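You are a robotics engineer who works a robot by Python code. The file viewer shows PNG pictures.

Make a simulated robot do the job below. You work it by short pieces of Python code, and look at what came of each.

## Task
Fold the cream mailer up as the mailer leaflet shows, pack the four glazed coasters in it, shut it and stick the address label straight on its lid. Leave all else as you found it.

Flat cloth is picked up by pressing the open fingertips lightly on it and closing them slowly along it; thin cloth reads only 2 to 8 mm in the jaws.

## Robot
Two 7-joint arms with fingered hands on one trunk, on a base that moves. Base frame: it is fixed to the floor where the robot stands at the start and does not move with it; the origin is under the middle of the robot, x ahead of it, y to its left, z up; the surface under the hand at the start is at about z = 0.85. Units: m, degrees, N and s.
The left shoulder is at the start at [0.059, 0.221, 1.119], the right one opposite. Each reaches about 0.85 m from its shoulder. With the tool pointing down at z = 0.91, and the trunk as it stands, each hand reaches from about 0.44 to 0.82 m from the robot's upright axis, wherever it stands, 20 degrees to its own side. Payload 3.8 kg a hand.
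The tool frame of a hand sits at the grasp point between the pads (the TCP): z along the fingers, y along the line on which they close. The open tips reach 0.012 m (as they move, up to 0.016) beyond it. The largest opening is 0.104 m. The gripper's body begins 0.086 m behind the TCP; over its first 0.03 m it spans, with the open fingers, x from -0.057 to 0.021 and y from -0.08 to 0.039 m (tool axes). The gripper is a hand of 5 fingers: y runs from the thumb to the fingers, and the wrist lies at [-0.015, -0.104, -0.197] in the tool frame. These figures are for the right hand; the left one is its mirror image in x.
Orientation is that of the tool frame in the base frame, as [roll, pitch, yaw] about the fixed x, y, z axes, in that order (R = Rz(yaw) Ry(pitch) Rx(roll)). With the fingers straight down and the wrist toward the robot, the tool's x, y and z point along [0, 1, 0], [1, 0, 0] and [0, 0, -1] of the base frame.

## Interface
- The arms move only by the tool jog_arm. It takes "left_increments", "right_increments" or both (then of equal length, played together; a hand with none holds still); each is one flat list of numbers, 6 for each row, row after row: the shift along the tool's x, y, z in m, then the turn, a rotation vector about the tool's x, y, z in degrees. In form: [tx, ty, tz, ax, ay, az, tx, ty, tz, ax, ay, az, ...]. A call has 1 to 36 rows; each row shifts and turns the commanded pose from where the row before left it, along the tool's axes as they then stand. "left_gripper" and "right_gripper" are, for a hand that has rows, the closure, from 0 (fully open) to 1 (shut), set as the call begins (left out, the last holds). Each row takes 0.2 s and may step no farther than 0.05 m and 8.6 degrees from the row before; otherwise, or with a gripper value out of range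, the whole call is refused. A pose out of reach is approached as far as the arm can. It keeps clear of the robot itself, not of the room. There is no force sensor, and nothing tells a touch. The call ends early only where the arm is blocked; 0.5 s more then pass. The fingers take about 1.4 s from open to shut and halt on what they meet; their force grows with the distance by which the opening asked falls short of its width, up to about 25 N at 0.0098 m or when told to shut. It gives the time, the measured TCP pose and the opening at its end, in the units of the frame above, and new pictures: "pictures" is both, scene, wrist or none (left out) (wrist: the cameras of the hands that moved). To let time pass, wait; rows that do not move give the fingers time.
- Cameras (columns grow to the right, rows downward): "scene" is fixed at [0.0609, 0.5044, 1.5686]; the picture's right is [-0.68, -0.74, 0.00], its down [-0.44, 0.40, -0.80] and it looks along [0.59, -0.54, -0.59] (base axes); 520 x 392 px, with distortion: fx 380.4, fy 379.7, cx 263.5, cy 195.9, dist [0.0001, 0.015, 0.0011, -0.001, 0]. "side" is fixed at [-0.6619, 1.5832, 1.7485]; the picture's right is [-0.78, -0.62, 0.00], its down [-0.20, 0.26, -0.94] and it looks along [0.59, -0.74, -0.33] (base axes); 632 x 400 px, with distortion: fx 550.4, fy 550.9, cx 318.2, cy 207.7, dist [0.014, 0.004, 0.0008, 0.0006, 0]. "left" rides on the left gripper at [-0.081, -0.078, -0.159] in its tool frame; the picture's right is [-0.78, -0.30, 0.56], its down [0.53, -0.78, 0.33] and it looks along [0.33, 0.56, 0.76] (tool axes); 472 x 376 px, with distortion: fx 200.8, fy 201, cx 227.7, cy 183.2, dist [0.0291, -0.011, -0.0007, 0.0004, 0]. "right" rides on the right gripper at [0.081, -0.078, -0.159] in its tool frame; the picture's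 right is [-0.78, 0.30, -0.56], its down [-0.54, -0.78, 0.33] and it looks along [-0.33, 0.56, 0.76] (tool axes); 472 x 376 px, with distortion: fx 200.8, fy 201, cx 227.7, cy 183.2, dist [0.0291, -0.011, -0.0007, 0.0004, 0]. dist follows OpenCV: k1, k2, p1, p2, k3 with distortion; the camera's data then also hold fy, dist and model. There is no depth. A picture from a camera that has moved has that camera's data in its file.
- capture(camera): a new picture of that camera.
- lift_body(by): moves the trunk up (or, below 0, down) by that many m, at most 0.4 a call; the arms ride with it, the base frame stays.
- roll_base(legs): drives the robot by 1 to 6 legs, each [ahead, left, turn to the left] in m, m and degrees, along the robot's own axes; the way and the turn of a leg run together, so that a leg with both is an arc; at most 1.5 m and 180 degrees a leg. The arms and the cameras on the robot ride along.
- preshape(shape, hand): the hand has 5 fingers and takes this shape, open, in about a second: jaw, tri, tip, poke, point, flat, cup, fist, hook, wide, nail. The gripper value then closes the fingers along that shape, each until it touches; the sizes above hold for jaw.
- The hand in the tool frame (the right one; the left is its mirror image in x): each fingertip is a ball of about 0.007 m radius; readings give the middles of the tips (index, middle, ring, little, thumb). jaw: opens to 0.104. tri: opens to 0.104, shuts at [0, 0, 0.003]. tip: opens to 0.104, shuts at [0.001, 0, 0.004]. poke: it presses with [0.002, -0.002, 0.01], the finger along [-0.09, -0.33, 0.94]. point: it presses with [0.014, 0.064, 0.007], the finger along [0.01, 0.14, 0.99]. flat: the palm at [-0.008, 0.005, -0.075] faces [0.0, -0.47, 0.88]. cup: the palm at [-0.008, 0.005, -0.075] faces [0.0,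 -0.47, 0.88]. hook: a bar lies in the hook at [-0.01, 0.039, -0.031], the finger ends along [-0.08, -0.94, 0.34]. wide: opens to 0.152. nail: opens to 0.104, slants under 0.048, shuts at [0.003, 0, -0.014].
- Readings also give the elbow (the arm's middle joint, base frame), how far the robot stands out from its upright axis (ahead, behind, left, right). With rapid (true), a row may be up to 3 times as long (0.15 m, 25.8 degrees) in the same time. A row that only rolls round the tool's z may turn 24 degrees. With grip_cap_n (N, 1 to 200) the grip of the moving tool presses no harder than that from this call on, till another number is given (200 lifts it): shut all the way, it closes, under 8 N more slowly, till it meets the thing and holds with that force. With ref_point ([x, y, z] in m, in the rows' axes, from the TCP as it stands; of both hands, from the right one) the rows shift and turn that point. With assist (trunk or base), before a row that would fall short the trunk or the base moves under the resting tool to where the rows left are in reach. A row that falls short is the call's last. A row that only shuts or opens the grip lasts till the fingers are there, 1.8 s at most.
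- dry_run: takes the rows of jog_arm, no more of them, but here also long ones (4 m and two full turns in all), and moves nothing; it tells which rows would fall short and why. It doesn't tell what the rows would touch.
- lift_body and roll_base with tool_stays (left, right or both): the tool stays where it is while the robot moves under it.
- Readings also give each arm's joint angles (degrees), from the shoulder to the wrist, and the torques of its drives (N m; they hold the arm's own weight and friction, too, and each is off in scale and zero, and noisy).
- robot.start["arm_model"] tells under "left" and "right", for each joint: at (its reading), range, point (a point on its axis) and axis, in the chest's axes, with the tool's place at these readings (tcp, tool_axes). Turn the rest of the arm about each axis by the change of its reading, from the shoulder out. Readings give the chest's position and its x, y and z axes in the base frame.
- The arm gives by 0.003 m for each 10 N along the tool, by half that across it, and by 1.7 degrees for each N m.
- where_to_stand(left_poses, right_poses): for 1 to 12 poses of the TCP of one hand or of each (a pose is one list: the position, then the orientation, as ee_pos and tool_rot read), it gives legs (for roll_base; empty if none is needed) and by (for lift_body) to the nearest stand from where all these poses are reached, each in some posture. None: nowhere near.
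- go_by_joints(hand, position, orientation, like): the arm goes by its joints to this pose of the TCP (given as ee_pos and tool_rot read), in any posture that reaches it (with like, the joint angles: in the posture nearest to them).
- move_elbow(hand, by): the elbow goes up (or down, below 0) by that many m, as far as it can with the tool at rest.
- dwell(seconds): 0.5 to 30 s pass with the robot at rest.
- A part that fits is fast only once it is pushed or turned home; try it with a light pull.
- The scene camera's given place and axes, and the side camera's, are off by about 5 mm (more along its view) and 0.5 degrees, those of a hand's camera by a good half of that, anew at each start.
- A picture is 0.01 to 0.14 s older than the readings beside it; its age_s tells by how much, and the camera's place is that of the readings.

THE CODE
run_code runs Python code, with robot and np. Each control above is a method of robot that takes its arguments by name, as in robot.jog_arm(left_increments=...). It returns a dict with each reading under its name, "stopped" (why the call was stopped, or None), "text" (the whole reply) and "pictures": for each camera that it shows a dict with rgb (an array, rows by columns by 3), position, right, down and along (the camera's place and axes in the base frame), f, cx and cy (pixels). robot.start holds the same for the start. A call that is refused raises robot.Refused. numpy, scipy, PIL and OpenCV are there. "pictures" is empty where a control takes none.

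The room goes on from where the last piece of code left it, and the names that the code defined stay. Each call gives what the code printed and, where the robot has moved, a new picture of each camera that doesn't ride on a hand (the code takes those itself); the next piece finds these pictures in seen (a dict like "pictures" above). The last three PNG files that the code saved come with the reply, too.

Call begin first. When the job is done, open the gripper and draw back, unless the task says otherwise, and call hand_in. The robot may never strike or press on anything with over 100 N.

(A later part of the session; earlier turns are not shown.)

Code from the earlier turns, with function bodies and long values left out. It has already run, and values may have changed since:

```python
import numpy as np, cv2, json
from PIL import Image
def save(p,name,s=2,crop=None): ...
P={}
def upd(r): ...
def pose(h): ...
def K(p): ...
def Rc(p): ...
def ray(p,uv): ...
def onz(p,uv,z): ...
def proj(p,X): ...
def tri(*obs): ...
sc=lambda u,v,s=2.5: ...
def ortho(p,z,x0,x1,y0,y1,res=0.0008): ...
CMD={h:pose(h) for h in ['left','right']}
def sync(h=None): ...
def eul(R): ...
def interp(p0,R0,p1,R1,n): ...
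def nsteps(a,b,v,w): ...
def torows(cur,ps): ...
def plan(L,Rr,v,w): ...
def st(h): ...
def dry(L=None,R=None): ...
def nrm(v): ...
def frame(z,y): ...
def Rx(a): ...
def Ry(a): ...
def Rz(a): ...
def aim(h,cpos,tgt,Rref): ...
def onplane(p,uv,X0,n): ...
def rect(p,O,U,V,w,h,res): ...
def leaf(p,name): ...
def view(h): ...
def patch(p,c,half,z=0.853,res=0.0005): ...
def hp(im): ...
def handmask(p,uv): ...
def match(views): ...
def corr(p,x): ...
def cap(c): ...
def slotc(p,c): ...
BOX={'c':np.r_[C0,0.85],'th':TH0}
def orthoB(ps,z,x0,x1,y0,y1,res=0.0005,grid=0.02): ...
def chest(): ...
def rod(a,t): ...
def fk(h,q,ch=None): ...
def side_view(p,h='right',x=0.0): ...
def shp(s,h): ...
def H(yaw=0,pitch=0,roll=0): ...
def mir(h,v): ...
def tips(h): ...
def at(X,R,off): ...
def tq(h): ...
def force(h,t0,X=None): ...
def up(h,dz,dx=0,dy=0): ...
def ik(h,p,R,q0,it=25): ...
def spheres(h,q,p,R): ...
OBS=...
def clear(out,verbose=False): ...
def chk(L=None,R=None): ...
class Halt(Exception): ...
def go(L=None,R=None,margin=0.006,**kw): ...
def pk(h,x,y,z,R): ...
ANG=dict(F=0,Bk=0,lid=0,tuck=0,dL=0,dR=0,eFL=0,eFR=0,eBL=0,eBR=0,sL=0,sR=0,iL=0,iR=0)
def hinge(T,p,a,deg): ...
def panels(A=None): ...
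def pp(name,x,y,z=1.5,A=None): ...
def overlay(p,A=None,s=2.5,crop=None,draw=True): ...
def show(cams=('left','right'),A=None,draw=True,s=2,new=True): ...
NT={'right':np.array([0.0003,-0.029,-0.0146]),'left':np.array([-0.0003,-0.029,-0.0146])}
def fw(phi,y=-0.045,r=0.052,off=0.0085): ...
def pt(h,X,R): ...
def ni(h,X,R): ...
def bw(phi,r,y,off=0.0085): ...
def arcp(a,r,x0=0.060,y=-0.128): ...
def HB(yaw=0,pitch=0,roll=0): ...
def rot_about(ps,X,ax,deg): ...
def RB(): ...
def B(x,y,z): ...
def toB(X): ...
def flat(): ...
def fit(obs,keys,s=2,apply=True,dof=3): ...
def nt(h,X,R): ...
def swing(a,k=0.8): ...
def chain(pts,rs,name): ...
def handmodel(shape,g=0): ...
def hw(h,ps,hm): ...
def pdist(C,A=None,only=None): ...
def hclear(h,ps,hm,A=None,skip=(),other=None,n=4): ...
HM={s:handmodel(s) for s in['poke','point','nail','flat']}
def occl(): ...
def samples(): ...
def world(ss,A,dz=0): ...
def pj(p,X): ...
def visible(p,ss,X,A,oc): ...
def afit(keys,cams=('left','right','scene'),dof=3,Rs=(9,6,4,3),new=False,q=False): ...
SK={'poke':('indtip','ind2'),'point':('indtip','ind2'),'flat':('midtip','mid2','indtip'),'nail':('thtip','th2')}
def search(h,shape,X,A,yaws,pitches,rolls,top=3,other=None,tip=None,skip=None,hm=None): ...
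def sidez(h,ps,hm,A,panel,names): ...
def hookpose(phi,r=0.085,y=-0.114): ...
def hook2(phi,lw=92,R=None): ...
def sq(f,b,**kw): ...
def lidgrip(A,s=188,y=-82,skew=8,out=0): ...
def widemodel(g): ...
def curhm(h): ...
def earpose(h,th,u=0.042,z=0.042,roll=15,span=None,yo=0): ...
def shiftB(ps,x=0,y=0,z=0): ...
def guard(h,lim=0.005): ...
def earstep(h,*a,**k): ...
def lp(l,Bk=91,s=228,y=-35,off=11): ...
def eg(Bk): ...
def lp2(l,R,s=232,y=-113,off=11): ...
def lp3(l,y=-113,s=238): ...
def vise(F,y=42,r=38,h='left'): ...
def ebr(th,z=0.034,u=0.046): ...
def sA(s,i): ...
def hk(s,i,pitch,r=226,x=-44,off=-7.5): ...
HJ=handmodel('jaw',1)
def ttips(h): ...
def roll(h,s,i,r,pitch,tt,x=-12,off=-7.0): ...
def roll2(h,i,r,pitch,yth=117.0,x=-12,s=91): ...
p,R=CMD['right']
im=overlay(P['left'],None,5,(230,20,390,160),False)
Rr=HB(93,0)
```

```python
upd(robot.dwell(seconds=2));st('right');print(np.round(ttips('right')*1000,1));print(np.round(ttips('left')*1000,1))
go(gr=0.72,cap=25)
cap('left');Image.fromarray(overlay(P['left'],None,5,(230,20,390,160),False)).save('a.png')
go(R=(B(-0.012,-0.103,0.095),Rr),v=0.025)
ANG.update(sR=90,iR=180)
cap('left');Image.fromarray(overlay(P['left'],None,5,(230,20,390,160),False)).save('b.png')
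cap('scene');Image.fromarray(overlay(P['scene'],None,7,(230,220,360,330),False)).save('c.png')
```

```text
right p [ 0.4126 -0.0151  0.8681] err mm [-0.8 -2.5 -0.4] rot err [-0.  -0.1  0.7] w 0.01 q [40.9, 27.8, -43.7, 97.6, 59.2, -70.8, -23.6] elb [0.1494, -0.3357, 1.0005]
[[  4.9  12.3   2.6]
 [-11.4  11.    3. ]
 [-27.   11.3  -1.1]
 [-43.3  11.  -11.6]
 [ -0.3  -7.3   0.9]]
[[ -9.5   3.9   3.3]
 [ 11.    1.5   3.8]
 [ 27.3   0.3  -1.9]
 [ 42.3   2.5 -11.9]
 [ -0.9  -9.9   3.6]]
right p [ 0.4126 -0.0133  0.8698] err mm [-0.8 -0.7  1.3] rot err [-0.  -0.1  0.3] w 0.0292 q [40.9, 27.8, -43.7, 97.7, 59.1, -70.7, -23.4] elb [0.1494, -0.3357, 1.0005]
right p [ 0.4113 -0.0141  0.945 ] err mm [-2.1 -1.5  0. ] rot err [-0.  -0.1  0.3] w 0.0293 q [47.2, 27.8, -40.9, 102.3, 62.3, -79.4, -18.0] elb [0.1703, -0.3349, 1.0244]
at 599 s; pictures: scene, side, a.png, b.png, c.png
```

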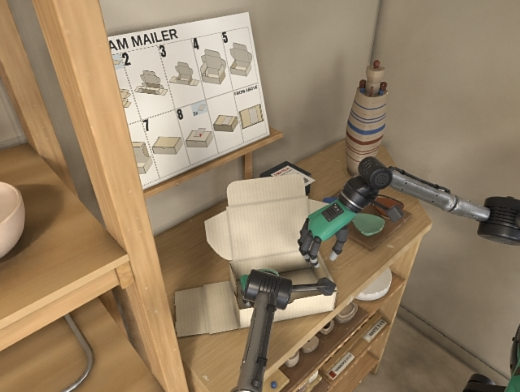

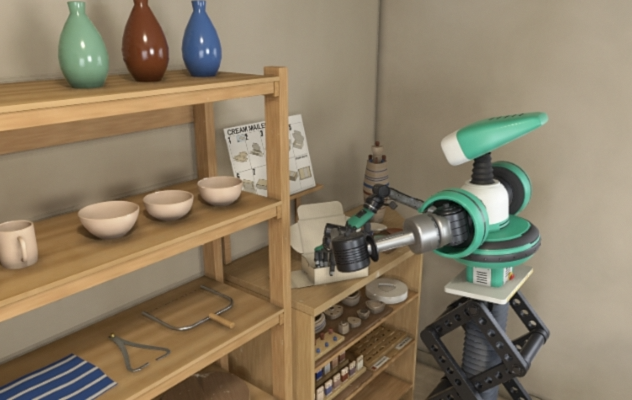

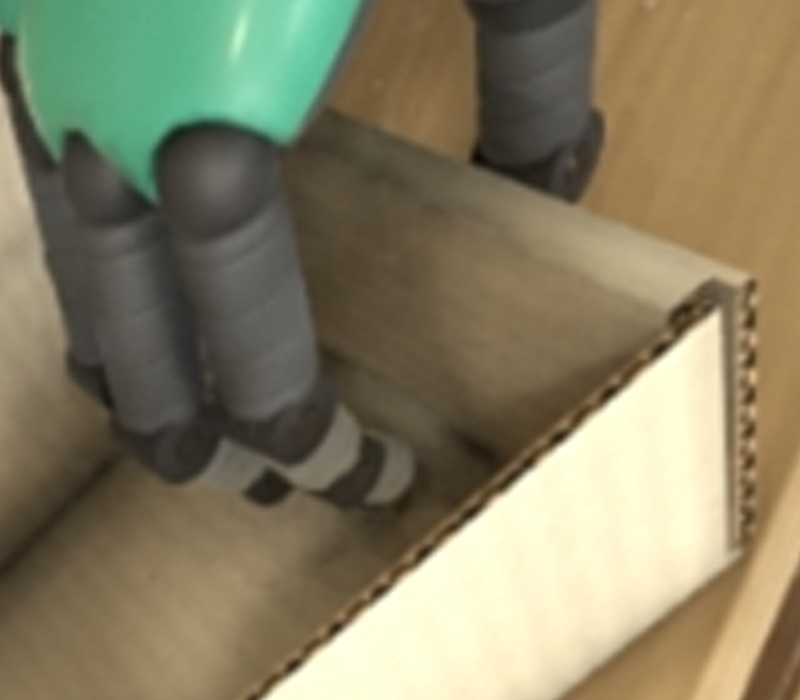

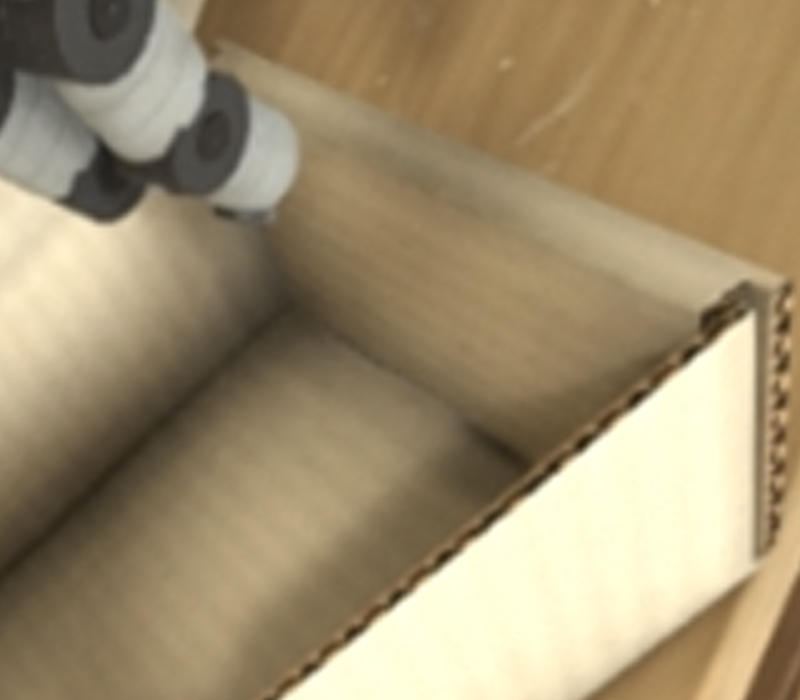

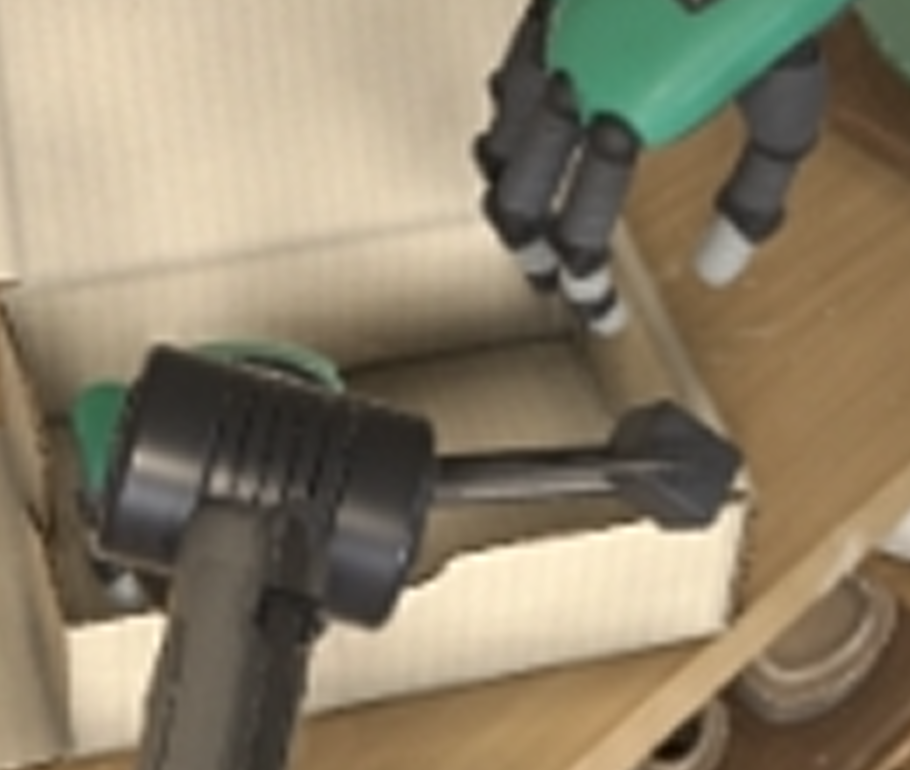

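```python
def reinit(dth,h='left'):
    X=pose(h)[0];c=BOX['c'];BOX['c']=X+Rz(dth)@(c-X);BOX['c'][2]=0.85;BOX['th']+=dth
reinit(-6.5)
go(R=(B(-0.012,-0.13,0.16),HB(80,20)),v=0.04)
afit(['sR','iR','F','Bk'],('left','right','scene'),new=True)
show(('left','right','scene'),new=False)
```

```text
right p [ 0.3814 -0.0349  1.0112] err mm [-0.5 -1.7  1.2] rot err [-0.  -0.4  0. ] w 0.0293 q [29.2, 38.5, -27.3, 129.2, 49.4, -65.3, 5.3] elb [0.0945, -0.3911, 1.0007]
c [0.4617 0.0744 0.85  ] th -28.3  {'sR': 90.6, 'iR': 180.4, 'F': 88.9, 'Bk': 86.5} n [63, 80, 108] med 0.29
at 600 s; pictures: scene, side, v0_left.png, v1_right.png, v2_scene.png
```

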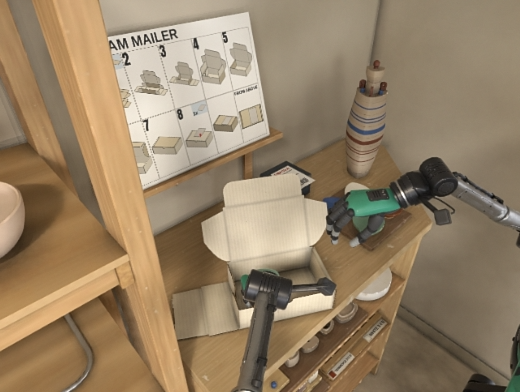

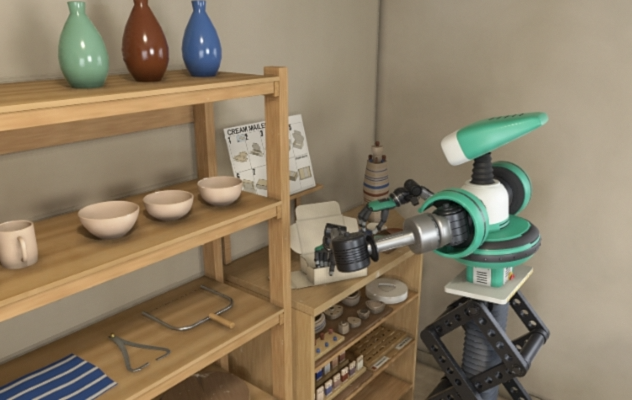

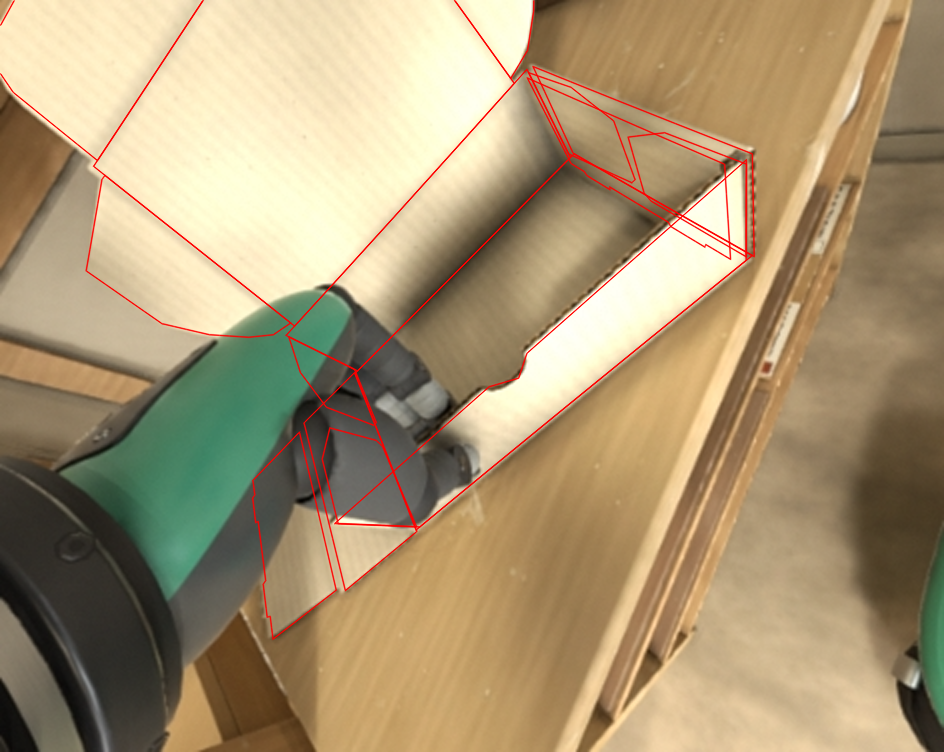

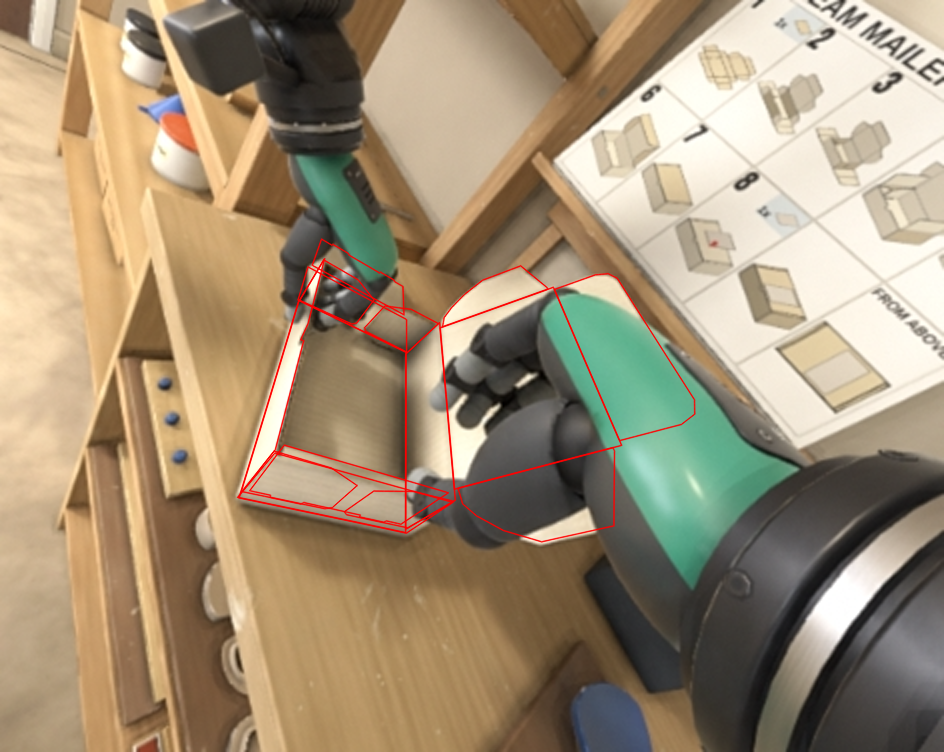

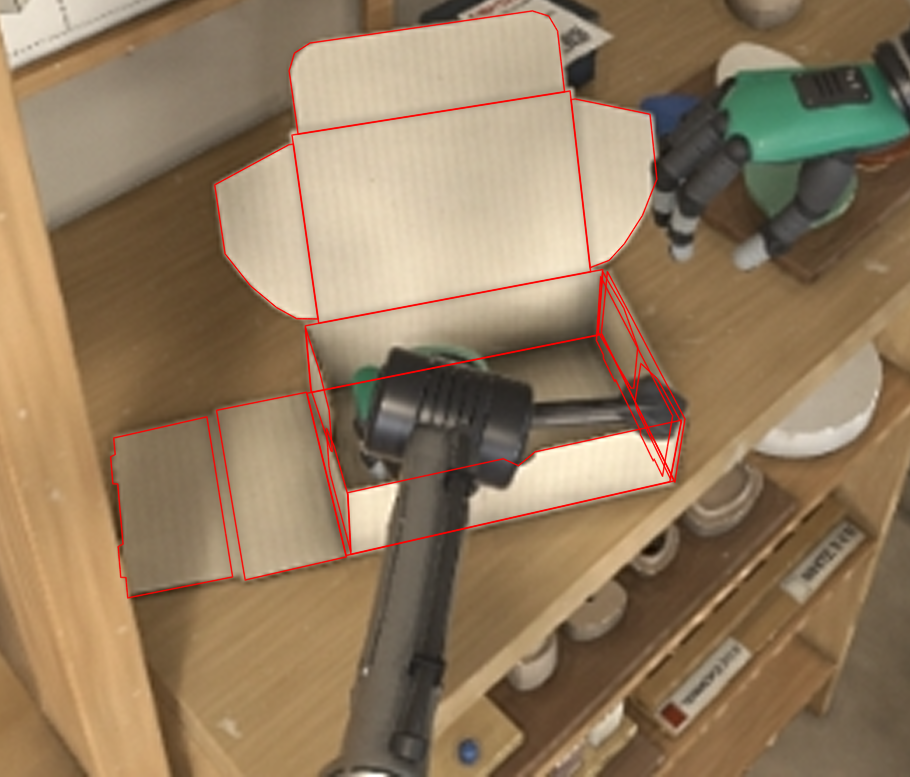

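```python
ANG.update(sR=90,iR=180,eFR=90,eBR=90)
def boxclear(A=None):
    res=[]
    for k,(T,poly) in panels(A).items():
        pts=np.array(poly,float);pts=np.concatenate([pts,(pts+np.roll(pts,1,0))/2])
        X=np.array([B(*(T@np.array([x/1000,y/1000,0.0015,1]))[:3]) for x,y in pts])
        for o,(a,b) in OBS.items():
            if o=='table':continue
            d=np.linalg.norm(np.maximum(0,np.maximum(np.array(a)-X,X-np.array(b))),axis=1).min();res.append((round(float(d)*1000),k,o))
    return sorted(res)[:3]
def carry(h,c1,th1,n=8,dz=0.0,test=True):
    c0=BOX['c'].copy();th0=BOX['th'];p,R=CMD[h];rel=Rz(-th0)@(p-c0);out=[]
    for t in np.linspace(0,1,n+1)[1:]:
        c=c0*(1-t)+np.array([c1[0],c1[1],0.85])*t;th=th0*(1-t)+th1*t
        out.append((c+Rz(th)@rel+np.array([0,0,dz]),Rz(th-th0)@R))
        if test:
            BOX['c']=c;BOX['th']=th;print(round(t,2),boxclear());BOX['c']=c0.copy();BOX['th']=th0
    return out
path=carry('left',(0.455,-0.02),28)
RS=(np.array([0.33,-0.22,1.05]),H(35,5))
go(R=RS,v=0.05,w=8)
print(chk(L=path));print(dry(L=path))
```

```text
0.12 [(38, 'iL', 'shelf'), (56, 'tuck', 'ledge'), (79, 'tuck', 'leaflet')]
0.25 [(48, 'iL', 'shelf'), (60, 'tuck', 'ledge'), (83, 'tuck', 'leaflet')]
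0.38 [(60, 'iL', 'shelf'), (66, 'tuck', 'ledge'), (89, 'tuck', 'leaflet')]
0.5 [(75, 'tuck', 'ledge'), (76, 'iL', 'shelf'), (98, 'tuck', 'leaflet')]
0.62 [(68, 'tuck', 'ledge'), (84, 'iL', 'shelf'), (91, 'tuck', 'leaflet')]
0.75 [(63, 'tuck', 'ledge'), (84, 'dR', 'disp'), (86, 'tuck', 'leaflet')]
0.88 [(61, 'tuck', 'ledge'), (72, 'floor', 'coasters'), (72, 'sR', 'coasters')]
1.0 [(58, 'sR', 'coasters'), (59, 'floor', 'coasters'), (60, 'tuck', 'ledge')]
right p [ 0.3289 -0.2213  1.0515] err mm [-1.1 -1.3  1.5] rot err [-0.2 -0.   0.3] w 0.0292 q [8.4, 61.4, 12.3, 137.4, 74.1, -79.8, 8.0] elb [0.015, -0.4813, 1.0696]
{} {'left': array([ 71.,  18., -88., 106.,  30., -99., 100.])}
{'left shelf': (0.101, 0, 'wrist'), 'left ledge': (0.247, 0, 'palm'), 'left leaflet': (0.271, 0, 'palm'), 'left beam': (0.322, 0, 'palm'), 'left wall': (0.345, 0, 'palm'), 'left table': (0.102, 0, 'palm'), 'left disp': (0.279, 15, 'palm'), 'left vase': (0.386, 15, 'cam'), 'left coasters': (0.175, 15, 'cam'), 'arms': (0.078, 15, 'cam-palm')}
every row is in reach
left fingertips at the last pose, as now bent (base frame): [[0.384, -0.014, 0.888], [0.378, -0.003, 0.887], [0.371, 0.013, 0.895], [0.367, 0.028, 0.905], [0.37, -0.015, 0.889]]
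{'stopped': None, 'text': 'every row is in reach\nleft fingertips at the last pose, as now bent (base frame): [[0.384, -0.014, 0.888], [0.378, -0.003, 0.887], [0.371, 0.013, 0.895], [0.367, 0.028, 0.905], [0.37, -0.015, 0.889]]', 'every row is in reach': '', 'left fingertips at the last pose, as now bent (base frame)': [[0.384, -0.014, 0.888], [0.378, -0.003, 0.887], [0.371, 0.013, 0.895], [0.367, 0.028, 0.905], [0.37, -0.015, 0.889]], 'pictures': {}}
at 601 s; pictures: scene, side
```

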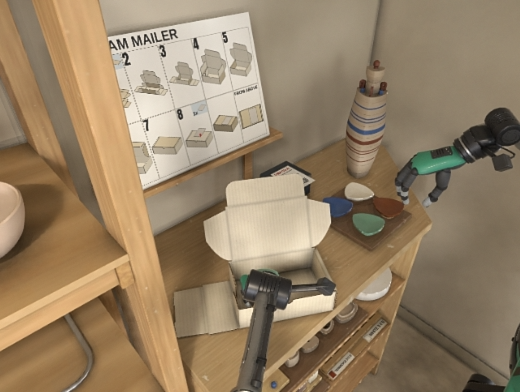

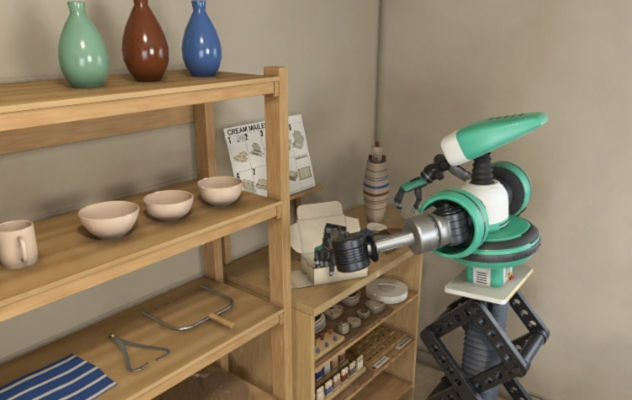

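```python
path=carry('left',(0.455,-0.025),28,test=False)
go(L=path,v=0.025,w=4)
BOX['c']=np.array([0.455,-0.025,0.85]);BOX['th']=28.
show(('left','right','scene'))
```

```text
left p [ 0.3792 -0.0178  0.8926] err mm [1.  0.2 1.1] rot err [ 0.1  0.3 -0. ] w 0.0001 q [72.0, 17.0, -87.9, 104.6, 30.6, -98.8, 99.5] elb [0.2141, 0.2875, 1.0935]
at 605 s; pictures: scene, side, v0_left.png, v1_right.png, v2_scene.png
```

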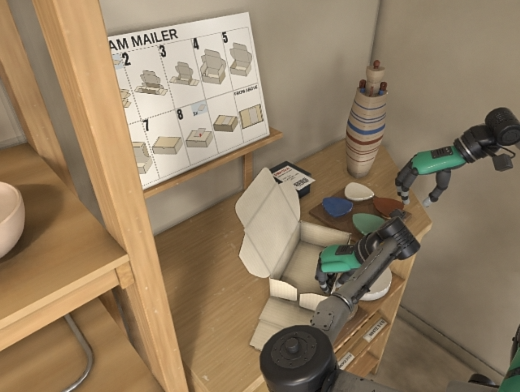

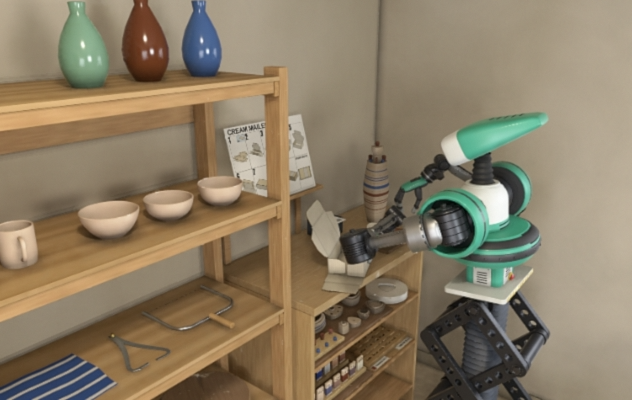

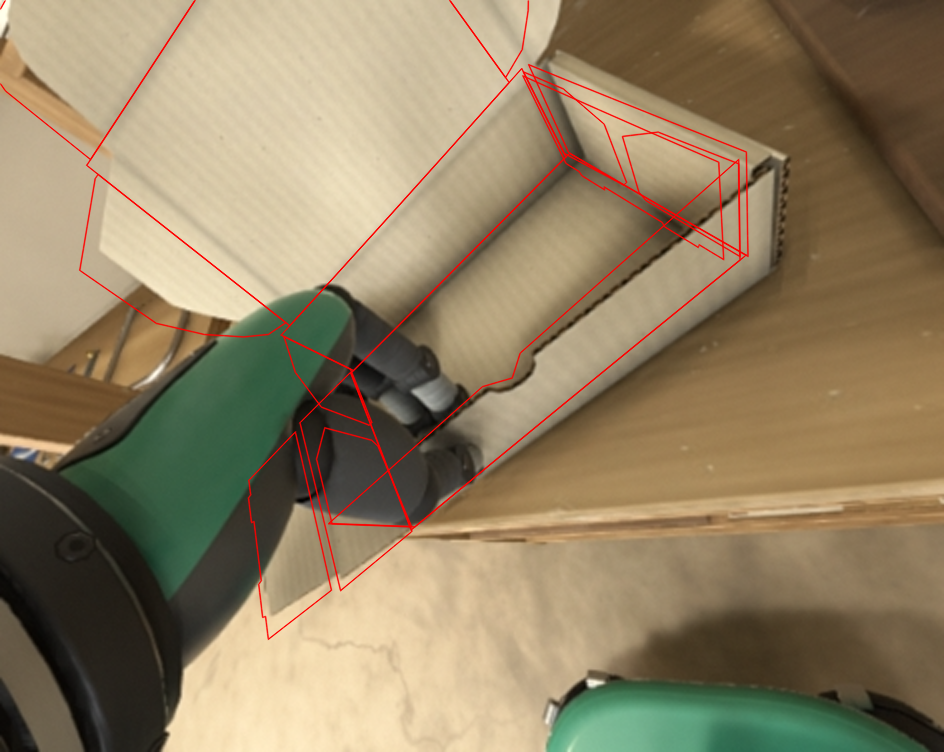

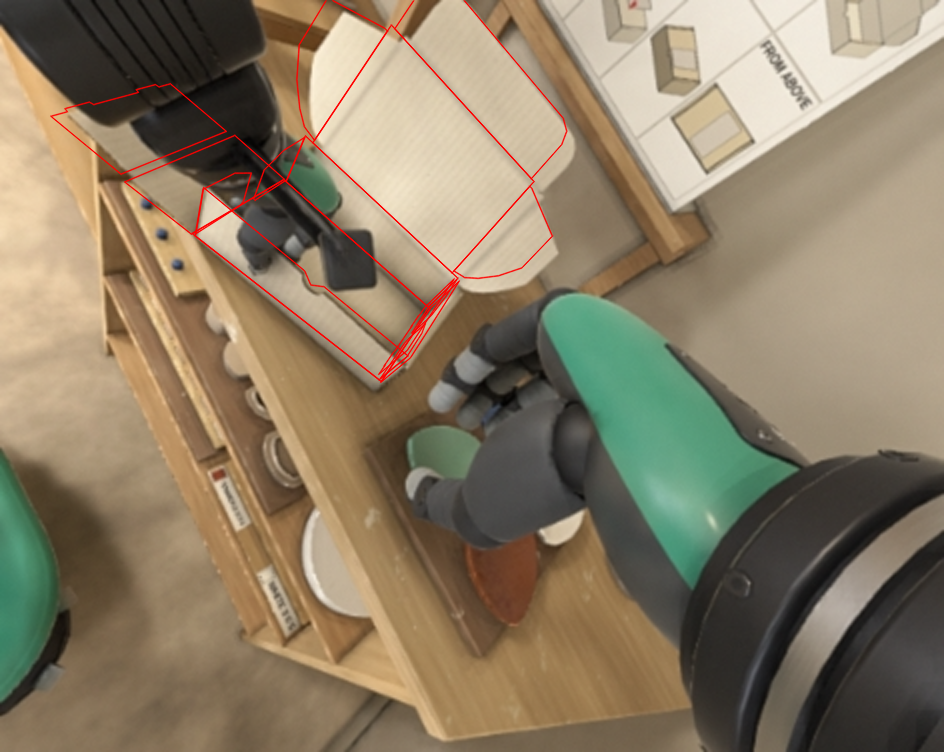

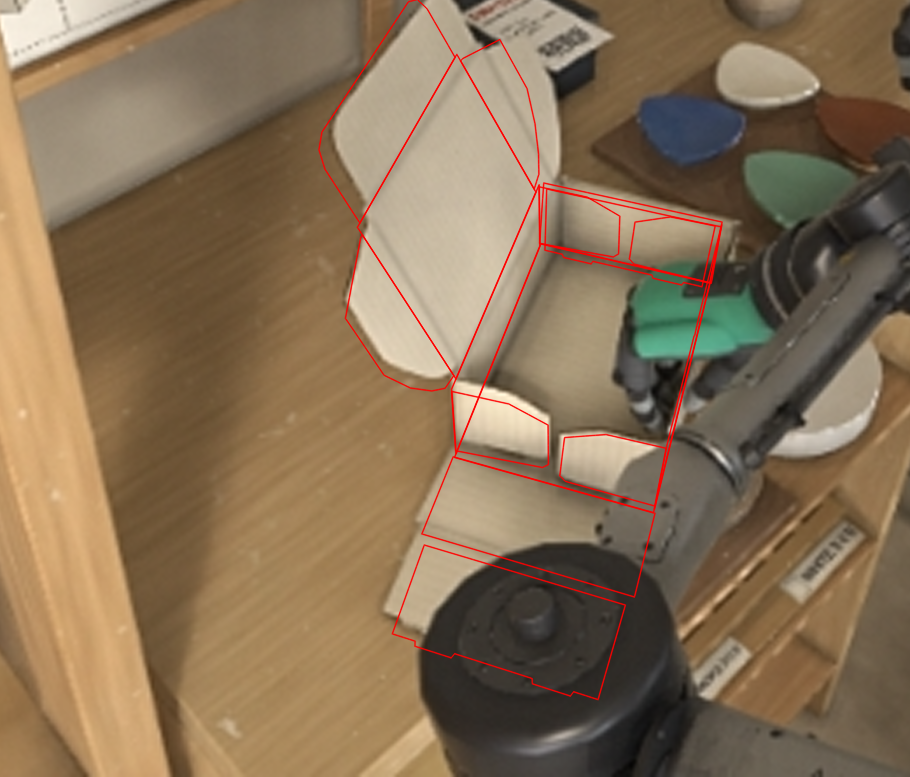

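```python
go(gl=0.7,cap=20)
go(L=up('left',0.07),v=0.03)
go(L=(B(-0.09,0.17,0.16),HB(-50,15)),v=0.05,w=8)
BOX['c']=BOX['c']+Rz(28)@np.array([0,-0.008,0]);BOX['th']=26
afit(['F','Bk','lid','eFL','eBL'],('left','right','scene'),new=True)
show(('left','right','scene'),new=False)
```

```text
left p [ 0.3795 -0.0173  0.8921] err mm [1.3 0.7 0.6] rot err [ 0.3  0.2 -0.2] w 0.0323 q [72.0, 17.1, -87.9, 104.6, 30.6, -98.6, 99.5] elb [0.2159, 0.2862, 1.0938]
left p [ 0.3789 -0.0192  0.9619] err mm [ 0.7 -1.2  0.4] rot err [ 0.3  0.2 -0.2] w 0.0324 q [77.3, 16.8, -81.9, 108.1, 37.0, -105.3, 96.9] elb [0.228, 0.2864, 1.1214]
reach warn {'left reach': (np.float64(-0.02978462639880058), 7, [np.float64(78.0), np.float64(59.0), np.float64(-78.0), np.float64(142.0), np.float64(43.0), np.float64(-70.0), np.float64(62.0)])}
t: 608.9
left_ee_pos: [0.3129, 0.0621, 1.0016]
left_tool_rot: [167.5, 0.5, 76.1]
left_width: 0.0324
left_shape: jaw
left_fingertips: [[-0.007, 0.0211, 0.0045], [0.0107, 0.0228, 0.0036], [0.0269, 0.0224, 0.0003], [0.0427, 0.0239, -0.0122], [0.0003, -0.023, 0.0036]]
left_joint angles: [78.4, 52.2, -82.8, 144.0, 31.7, -81.2, 76.7]
left_joint torques: [10.67, 0.11, 5.53, 1.02, -0.74, 0.17, 0.01]
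left_elbow: [0.1376, 0.439, 1.1563]
left hand out of reach, approached as far as the arm can: row 5 (row 5: joint 4 at its end (1 is at the shoulder); short by 0.005 m and 1.0 degrees)
right_ee_pos: [0.328
Traceback (most recent call last):
  File "code116", line 3, in <module>
    go(L=(B(-0.09,0.17,0.16),HB(-50,15)),v=0.05,w=8)
    ~~^^^^^^^^^^^^^^^^^^^^^^^^^^^^^^^^^^^^^^^^^^^^^^
  File "code23", line 50, in go
    if not _go(L,R,**kw): raise Halt('stopped')
                          ^^^^^^^^^^^^^^^^^^^^^
Halt: stopped
at 609 s; pictures: scene, side
```

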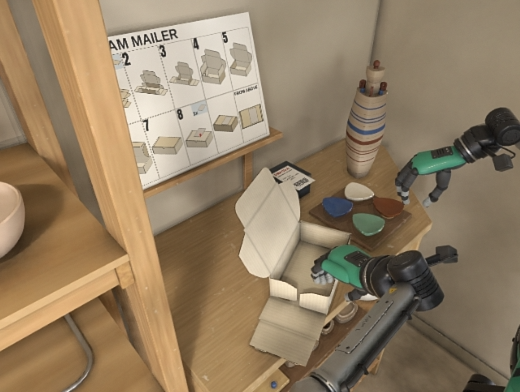

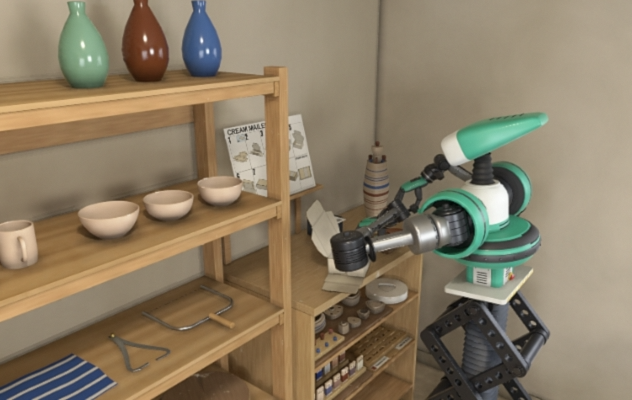

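```python
BOX['c']=BOX['c']+Rz(28)@np.array([0,-0.008,0]);BOX['th']=26
go(L=[(pose('left')[0]+np.array([0.015,0,0]),H(-40,12)),(B(-0.04,0.19,0.13),HB(-90,20))],v=0.05,w=8)
afit(['F','Bk','lid','eFL','eBL','sL'],('left','right','scene'),new=True)
show(('left','right','scene'),new=False)
def hkL(s,i,pitch,r=226,x=-36,off=-7.5): return nt('left',pp('iL',x,r,off,dict(sL=s,iL=i)),HB(-90,pitch))
print(NT, flat.__doc__)
print(np.round(B(-0.036,0.226,0),3),np.round(B(-0.063,0.239,0),3))
```

```text
left p [0.3404 0.1218 0.9774] err mm [ 0.9  0.6 -2.6] rot err [-0.   0.3 -0. ] w 0.0324 q [77.0, 75.0, -84.4, 124.3, 108.1, -30.5, -34.0] elb [0.043, 0.4986, 1.1735]
c [ 0.4517 -0.033   0.85  ] th 23.9  {'F': 88.7, 'Bk': 85.6, 'lid': -25.5, 'eFL': 84.0, 'eBL': 93.1, 'sL': 0.2} n [147, 168, 150] med 0.27
{'right': array([ 0.0003, -0.029 , -0.0146]), 'left': array([-0.0003, -0.029 , -0.0146])} None
[0.327 0.159 0.85 ] [0.297 0.16  0.85 ]
at 611 s; pictures: scene, side, v0_left.png, v1_right.png, v2_scene.png
```

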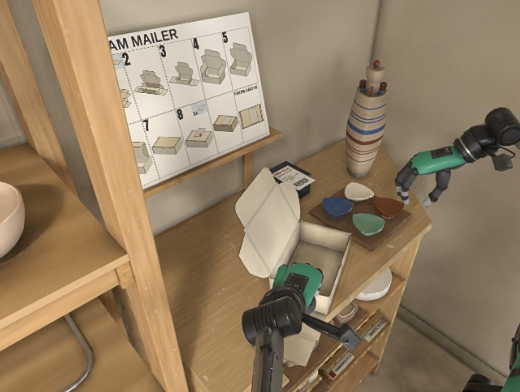

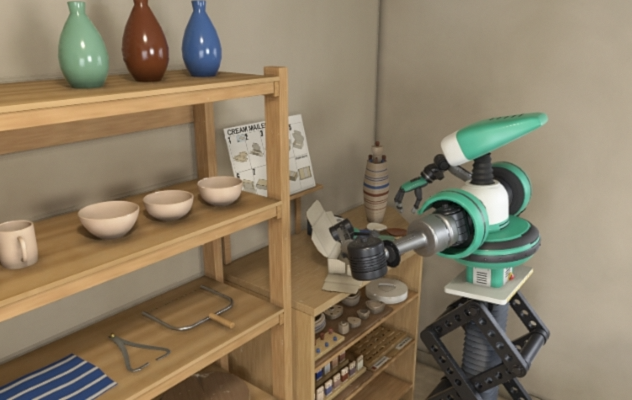

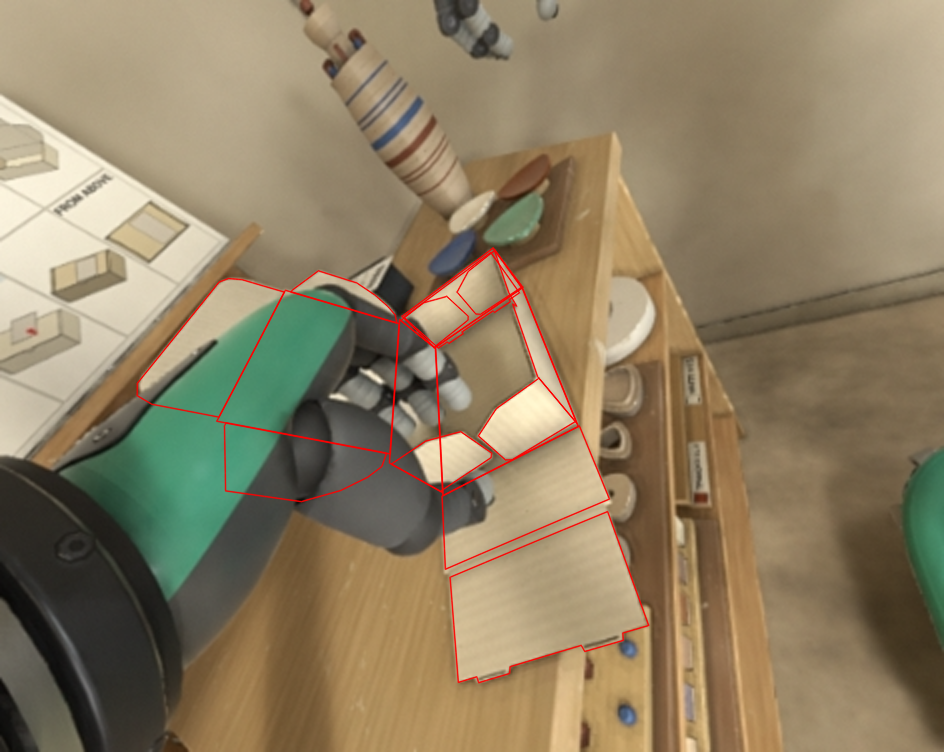

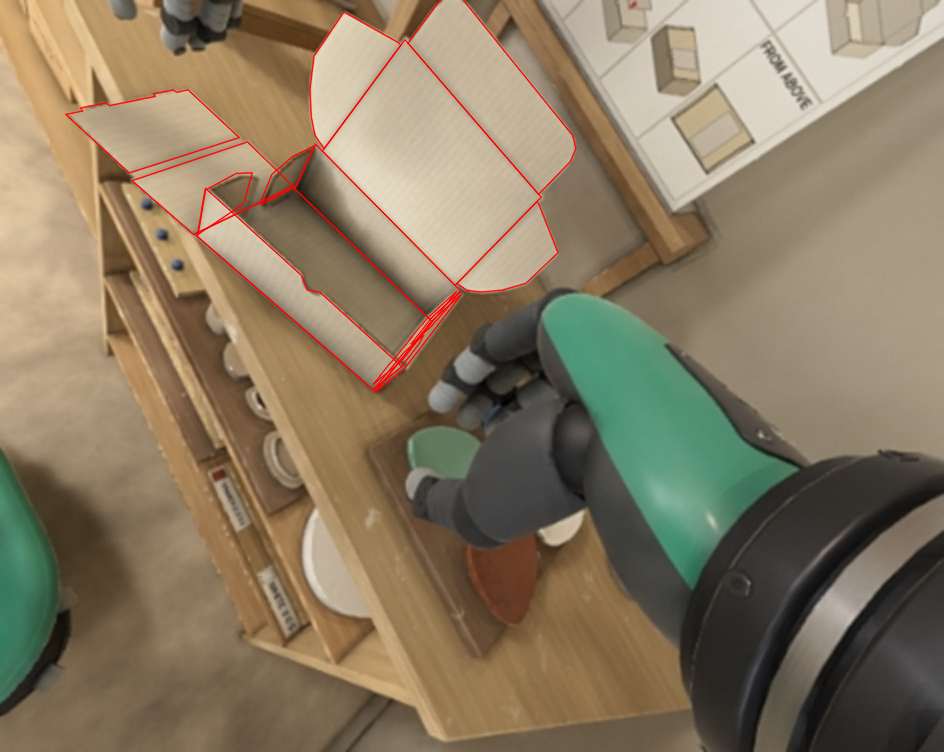

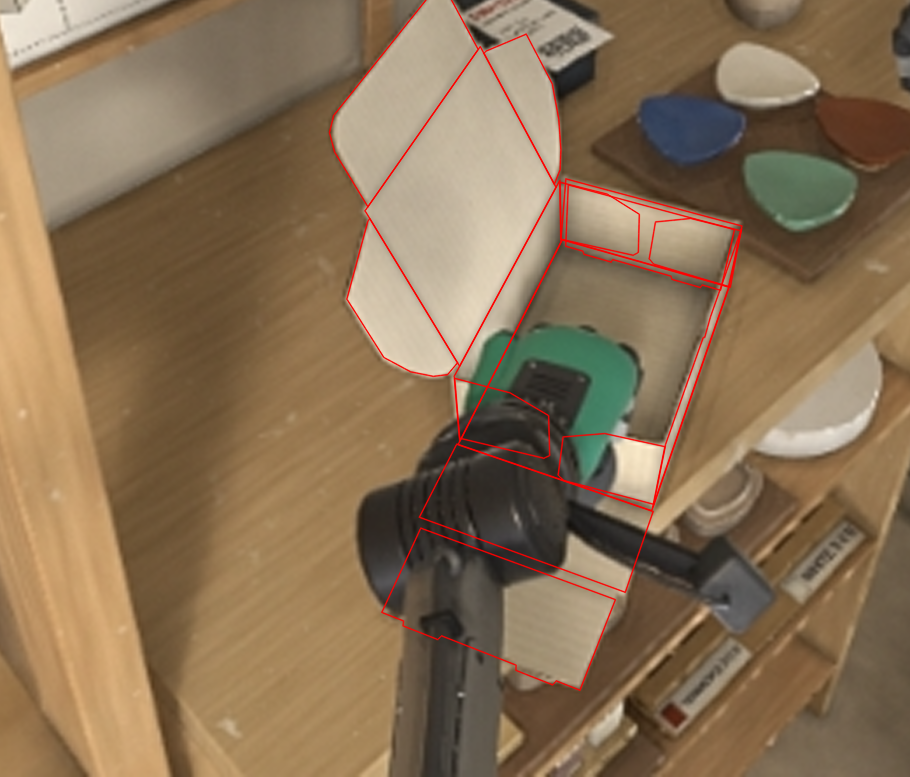

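```python
V=vise(89,y=-42,h='right')
pre=(V[0]+np.array([0,0,0.065]),V[1])
print(hclear('right',V,handmodel('jaw',0.72),None,(),None,4))
go(R=[(np.array([0.36,-0.16,1.02]),V[1]),pre],v=0.05,w=8)
go(R=V,v=0.025);guard('right')
go(gr=1,cap=20)
afit(['F','Bk','eFL','eBL','sL'],('left','right','scene'),new=True)
show(('left','right'),new=False)
path=[hkL(3,2,32,off=-30,r=270),hkL(3,2,32,off=-22),hkL(3,2,32),hkL(12,9,32),hkL(25,18,32),hkL(45,20,30),hkL(65,20,27),hkL(88,18,22)]
print(chk(L=path))
```

```text
[(8.7, 'F', 'thtip'), (11.8, 'iR', 'lit2'), (15.5, 'eFR', 'lit2'), (18.3, 'sR', 'lit2')]
right p [ 0.4092 -0.0966  0.9584] err mm [-0.9  0.2  0.8] rot err [-0.3  0.1  0.3] w 0.0292 q [36.9, 41.6, -34.1, 120.7, 45.0, -77.8, 18.2] elb [0.1179, -0.3998, 1.0247]
right p [ 0.41   -0.0973  0.8933] err mm [-0.1 -0.5  0.7] rot err [0.  0.1 0.3] w 0.0292 q [30.0, 41.9, -36.7, 117.1, 39.6, -68.5, 16.5] elb [0.0973, -0.4024, 1.0106]
right p [ 0.41   -0.0974  0.8935] err mm [-0.1 -0.6  0.9] rot err [0.  0.1 0.3] w 0.0001 q [30.1, 41.9, -36.6, 117.1, 39.6, -68.5, 16.5] elb [0.0973, -0.4024, 1.0106]
c [ 0.4486 -0.0352  0.85  ] th 23.4  {'F': 89.2, 'Bk': 85.5, 'eFL': 88.3, 'eBL': 94.3, 'sL': 0.0} n [138, 90, 132] med 0.34
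{} {'left': array([  99.,   50., -111.,  112.,  109.,  -15.,  -26.])}
{'left shelf': (0.099, 19, 'wrist'), 'left ledge': (0.261, 24, 'palm'), 'left leaflet': (0.283, 24, 'palm'), 'left beam': (0.353, 24, 'palm'), 'left wall': (0.383, 24, 'palm'), 'left table': (0.043, 7, 'palm'), 'left disp': (0.311, 24, 'palm'), 'left vase': (0.48, 24, 'palm'), 'left coasters': (0.261, 24, 'palm'), 'arms': (0.1, 24, 'palm-cam')}
at 615 s; pictures: scene, side, v0_left.png, v1_right.png
```

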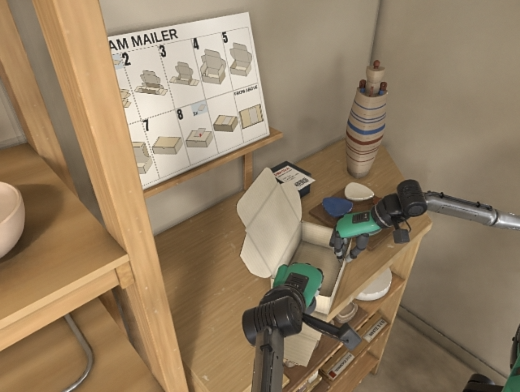

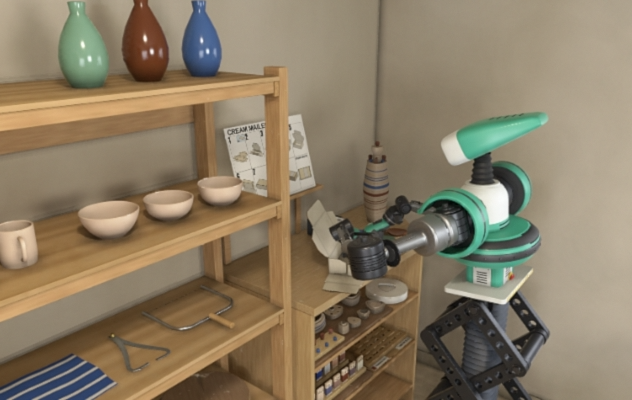

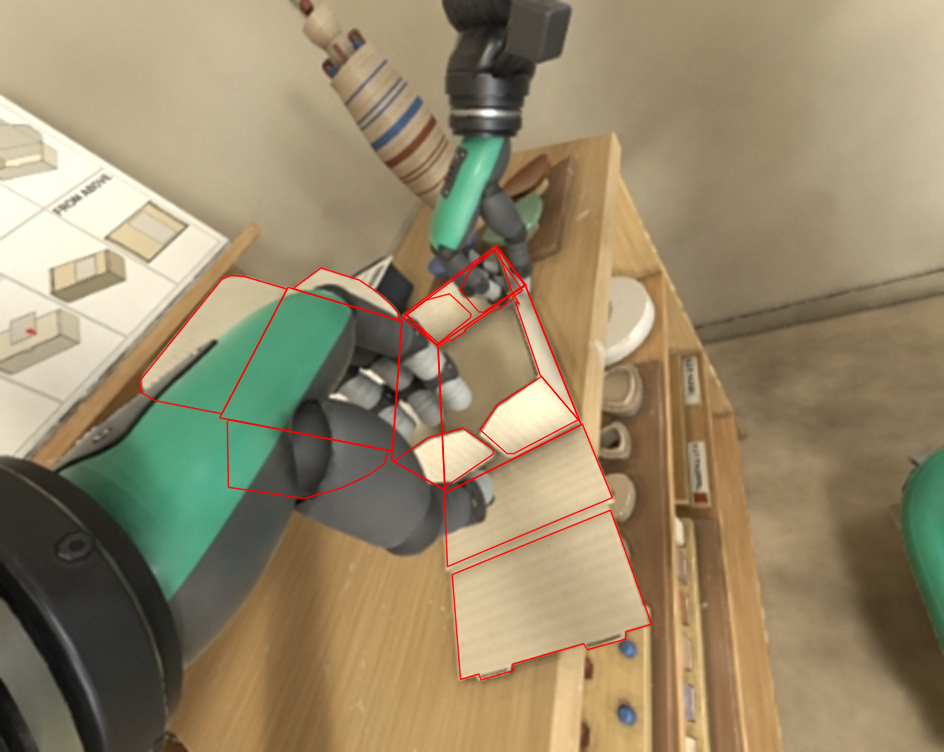

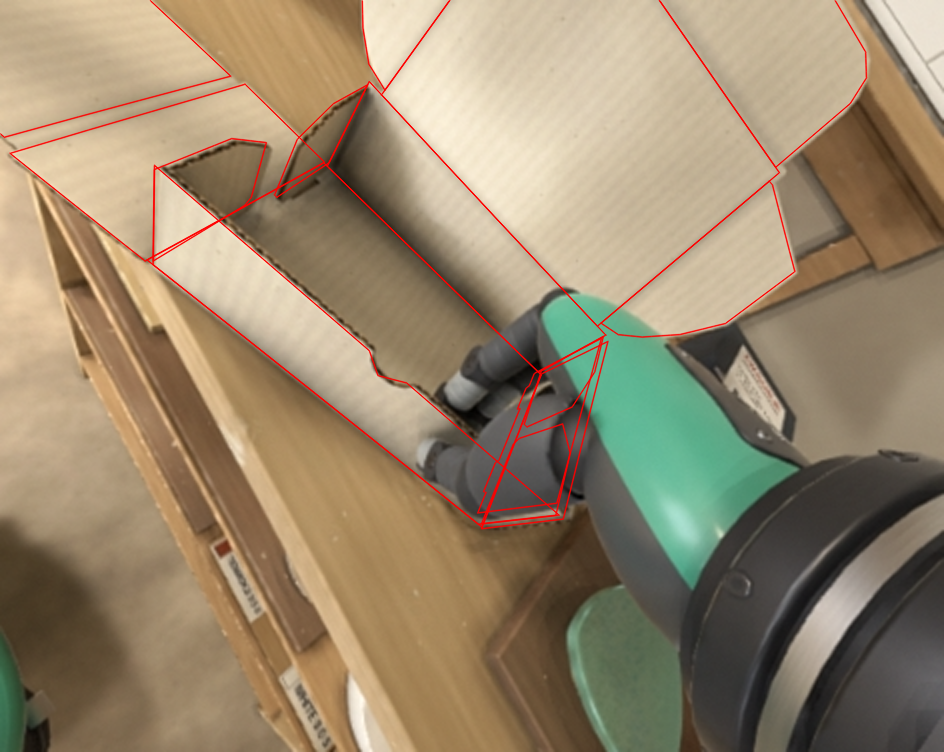

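```python
shp('nail','left');go(gl=0.58)
print(np.round(ttips('left')*1000,1))
OR=('right',pose('right'),HJ)
for r,off in[(262,30),(262,-10),(245,-10),(230,-10),(226,-10)]:
    ps=hkL(0,0,32,r=r,x=-42,off=off);print(r,off,np.round(ps[0],3),hclear('left',ps,HM['nail'],dict(sL=0,iL=0),(),OR,4))
for s,i,p in[(3,2,32),(12,9,32),(25,15,32),(45,17,30),(65,17,27),(88,17,22),(90,35,22),(90,60,25),(91,82,26)]:
    ps=hkL(s,i,p,r=224,x=-40);print(s,i,hclear('left',ps,HM['nail'],dict(sL=s,iL=i),SK['nail'],OR,3))
```

```text
left p [0.3402 0.1217 0.9774] err mm [ 0.7  0.5 -2.6] rot err [ 0.1  0.4 -0.2] w 0.0421 q [76.8, 74.8, -84.6, 124.2, 108.0, -30.4, -34.1] elb [0.0418, 0.4985, 1.1759]
[[ -1.3  27.7 -14.2]
 [  9.3  -3.5 -47.2]
 [ 25.2  -7.6 -54.6]
 [ 37.3  -8.  -61.8]
 [ -0.5 -30.  -14.1]]
262 30 [0.319 0.159 0.883] [(26.1, 'iL', 'thtip'), (41.5, 'table', 'thtip'), (64.0, 'sL', 'indtip'), (88.4, 'eFL', 'ind2')]
262 -10 [0.319 0.159 0.843] [(9.0, 'iL', 'mid2'), (16.8, 'table', 'ring2'), (34.9, 'sL', 'ind2'), (86.7, 'eFL', 'ind1')]
245 -10 [0.326 0.143 0.843] [(2.9, 'iL', 'thtip'), (15.2, 'table', 'ring2'), (22.8, 'sL', 'ind2'), (69.7, 'eFL', 'ind1')]
230 -10 [0.332 0.13  0.843] [(2.5, 'iL', 'thtip'), (12.9, 'sL', 'indtip'), (14.0, 'table', 'mid2'), (54.7, 'eFL', 'ind1')]
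226 -10 [0.334 0.126 0.843] [(1.8, 'iL', 'th1'), (11.1, 'sL', 'indtip'), (13.4, 'table', 'mid2'), (50.7, 'eFL', 'ind1')]
3 2 [(0.4, 'iL', 'th1'), (17.6, 'sL', 'indtip'), (22.7, 'table', 'mid2')]
12 9 [(4.6, 'iL', 'th1'), (30.3, 'table', 'th1'), (32.2, 'sL', 'indtip')]
25 15 [(10.9, 'iL', 'th1'), (48.6, 'sL', 'indtip'), (49.4, 'eFL', 'ind2')]
45 17 [(10.0, 'iL', 'mid2'), (55.6, 'eFL', 'indtip'), (59.0, 'F', 'indtip')]
65 17 [(7.0, 'iL', 'mid2'), (58.0, 'sL', 'th1'), (67.8, 'eFL', 'indtip')]
88 17 [(5.9, 'iL', 'mid2'), (51.5, 'sL', 'th1'), (54.1, 'other palm', 'ind2')]
90 35 [(9.0, 'iL', 'mid2'), (34.2, 'other palm', 'ind2'), (44.2, 'sL', 'th1')]
90 60 [(12.1, 'iL', 'th1'), (16.4, 'other palm', 'ind2'), (32.0, 'sL', 'th1')]
91 82 [(2.6, 'iL', 'th1'), (3.2, 'other palm', 'ind1'), (22.1, 'sL', 'th1')]
at 618 s; pictures: scene, side
```

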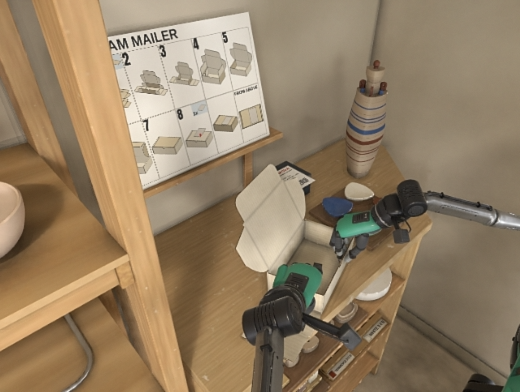

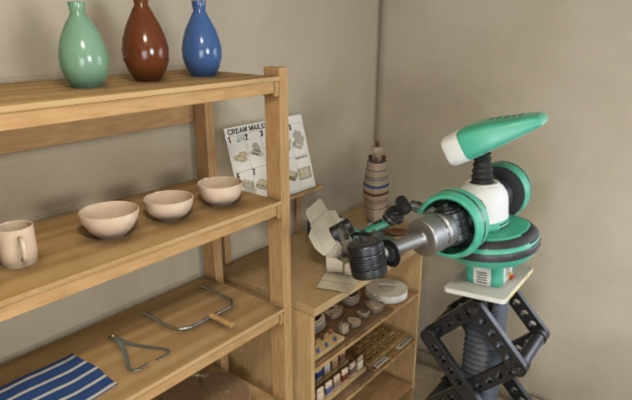

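```python
st('right');print(np.round(ttips('right')*1000,1))
show(('left','right','scene'))
```

```text
right p [ 0.4101 -0.0973  0.8936] err mm [-0.  -0.5  1. ] rot err [-0.   0.   0.2] w 0.0001 q [30.0, 41.9, -36.6, 117.2, 39.5, -68.5, 16.6] elb [0.095, -0.3981, 1.0072]
[[  5.4   6.    4.9]
 [-11.6   3.9   2.8]
 [-28.1   0.1   0.1]
 [-43.    1.8 -13.9]
 [  1.4  -6.6   2.4]]
at 618 s; pictures: v0_left.png, v1_right.png, v2_scene.png
```

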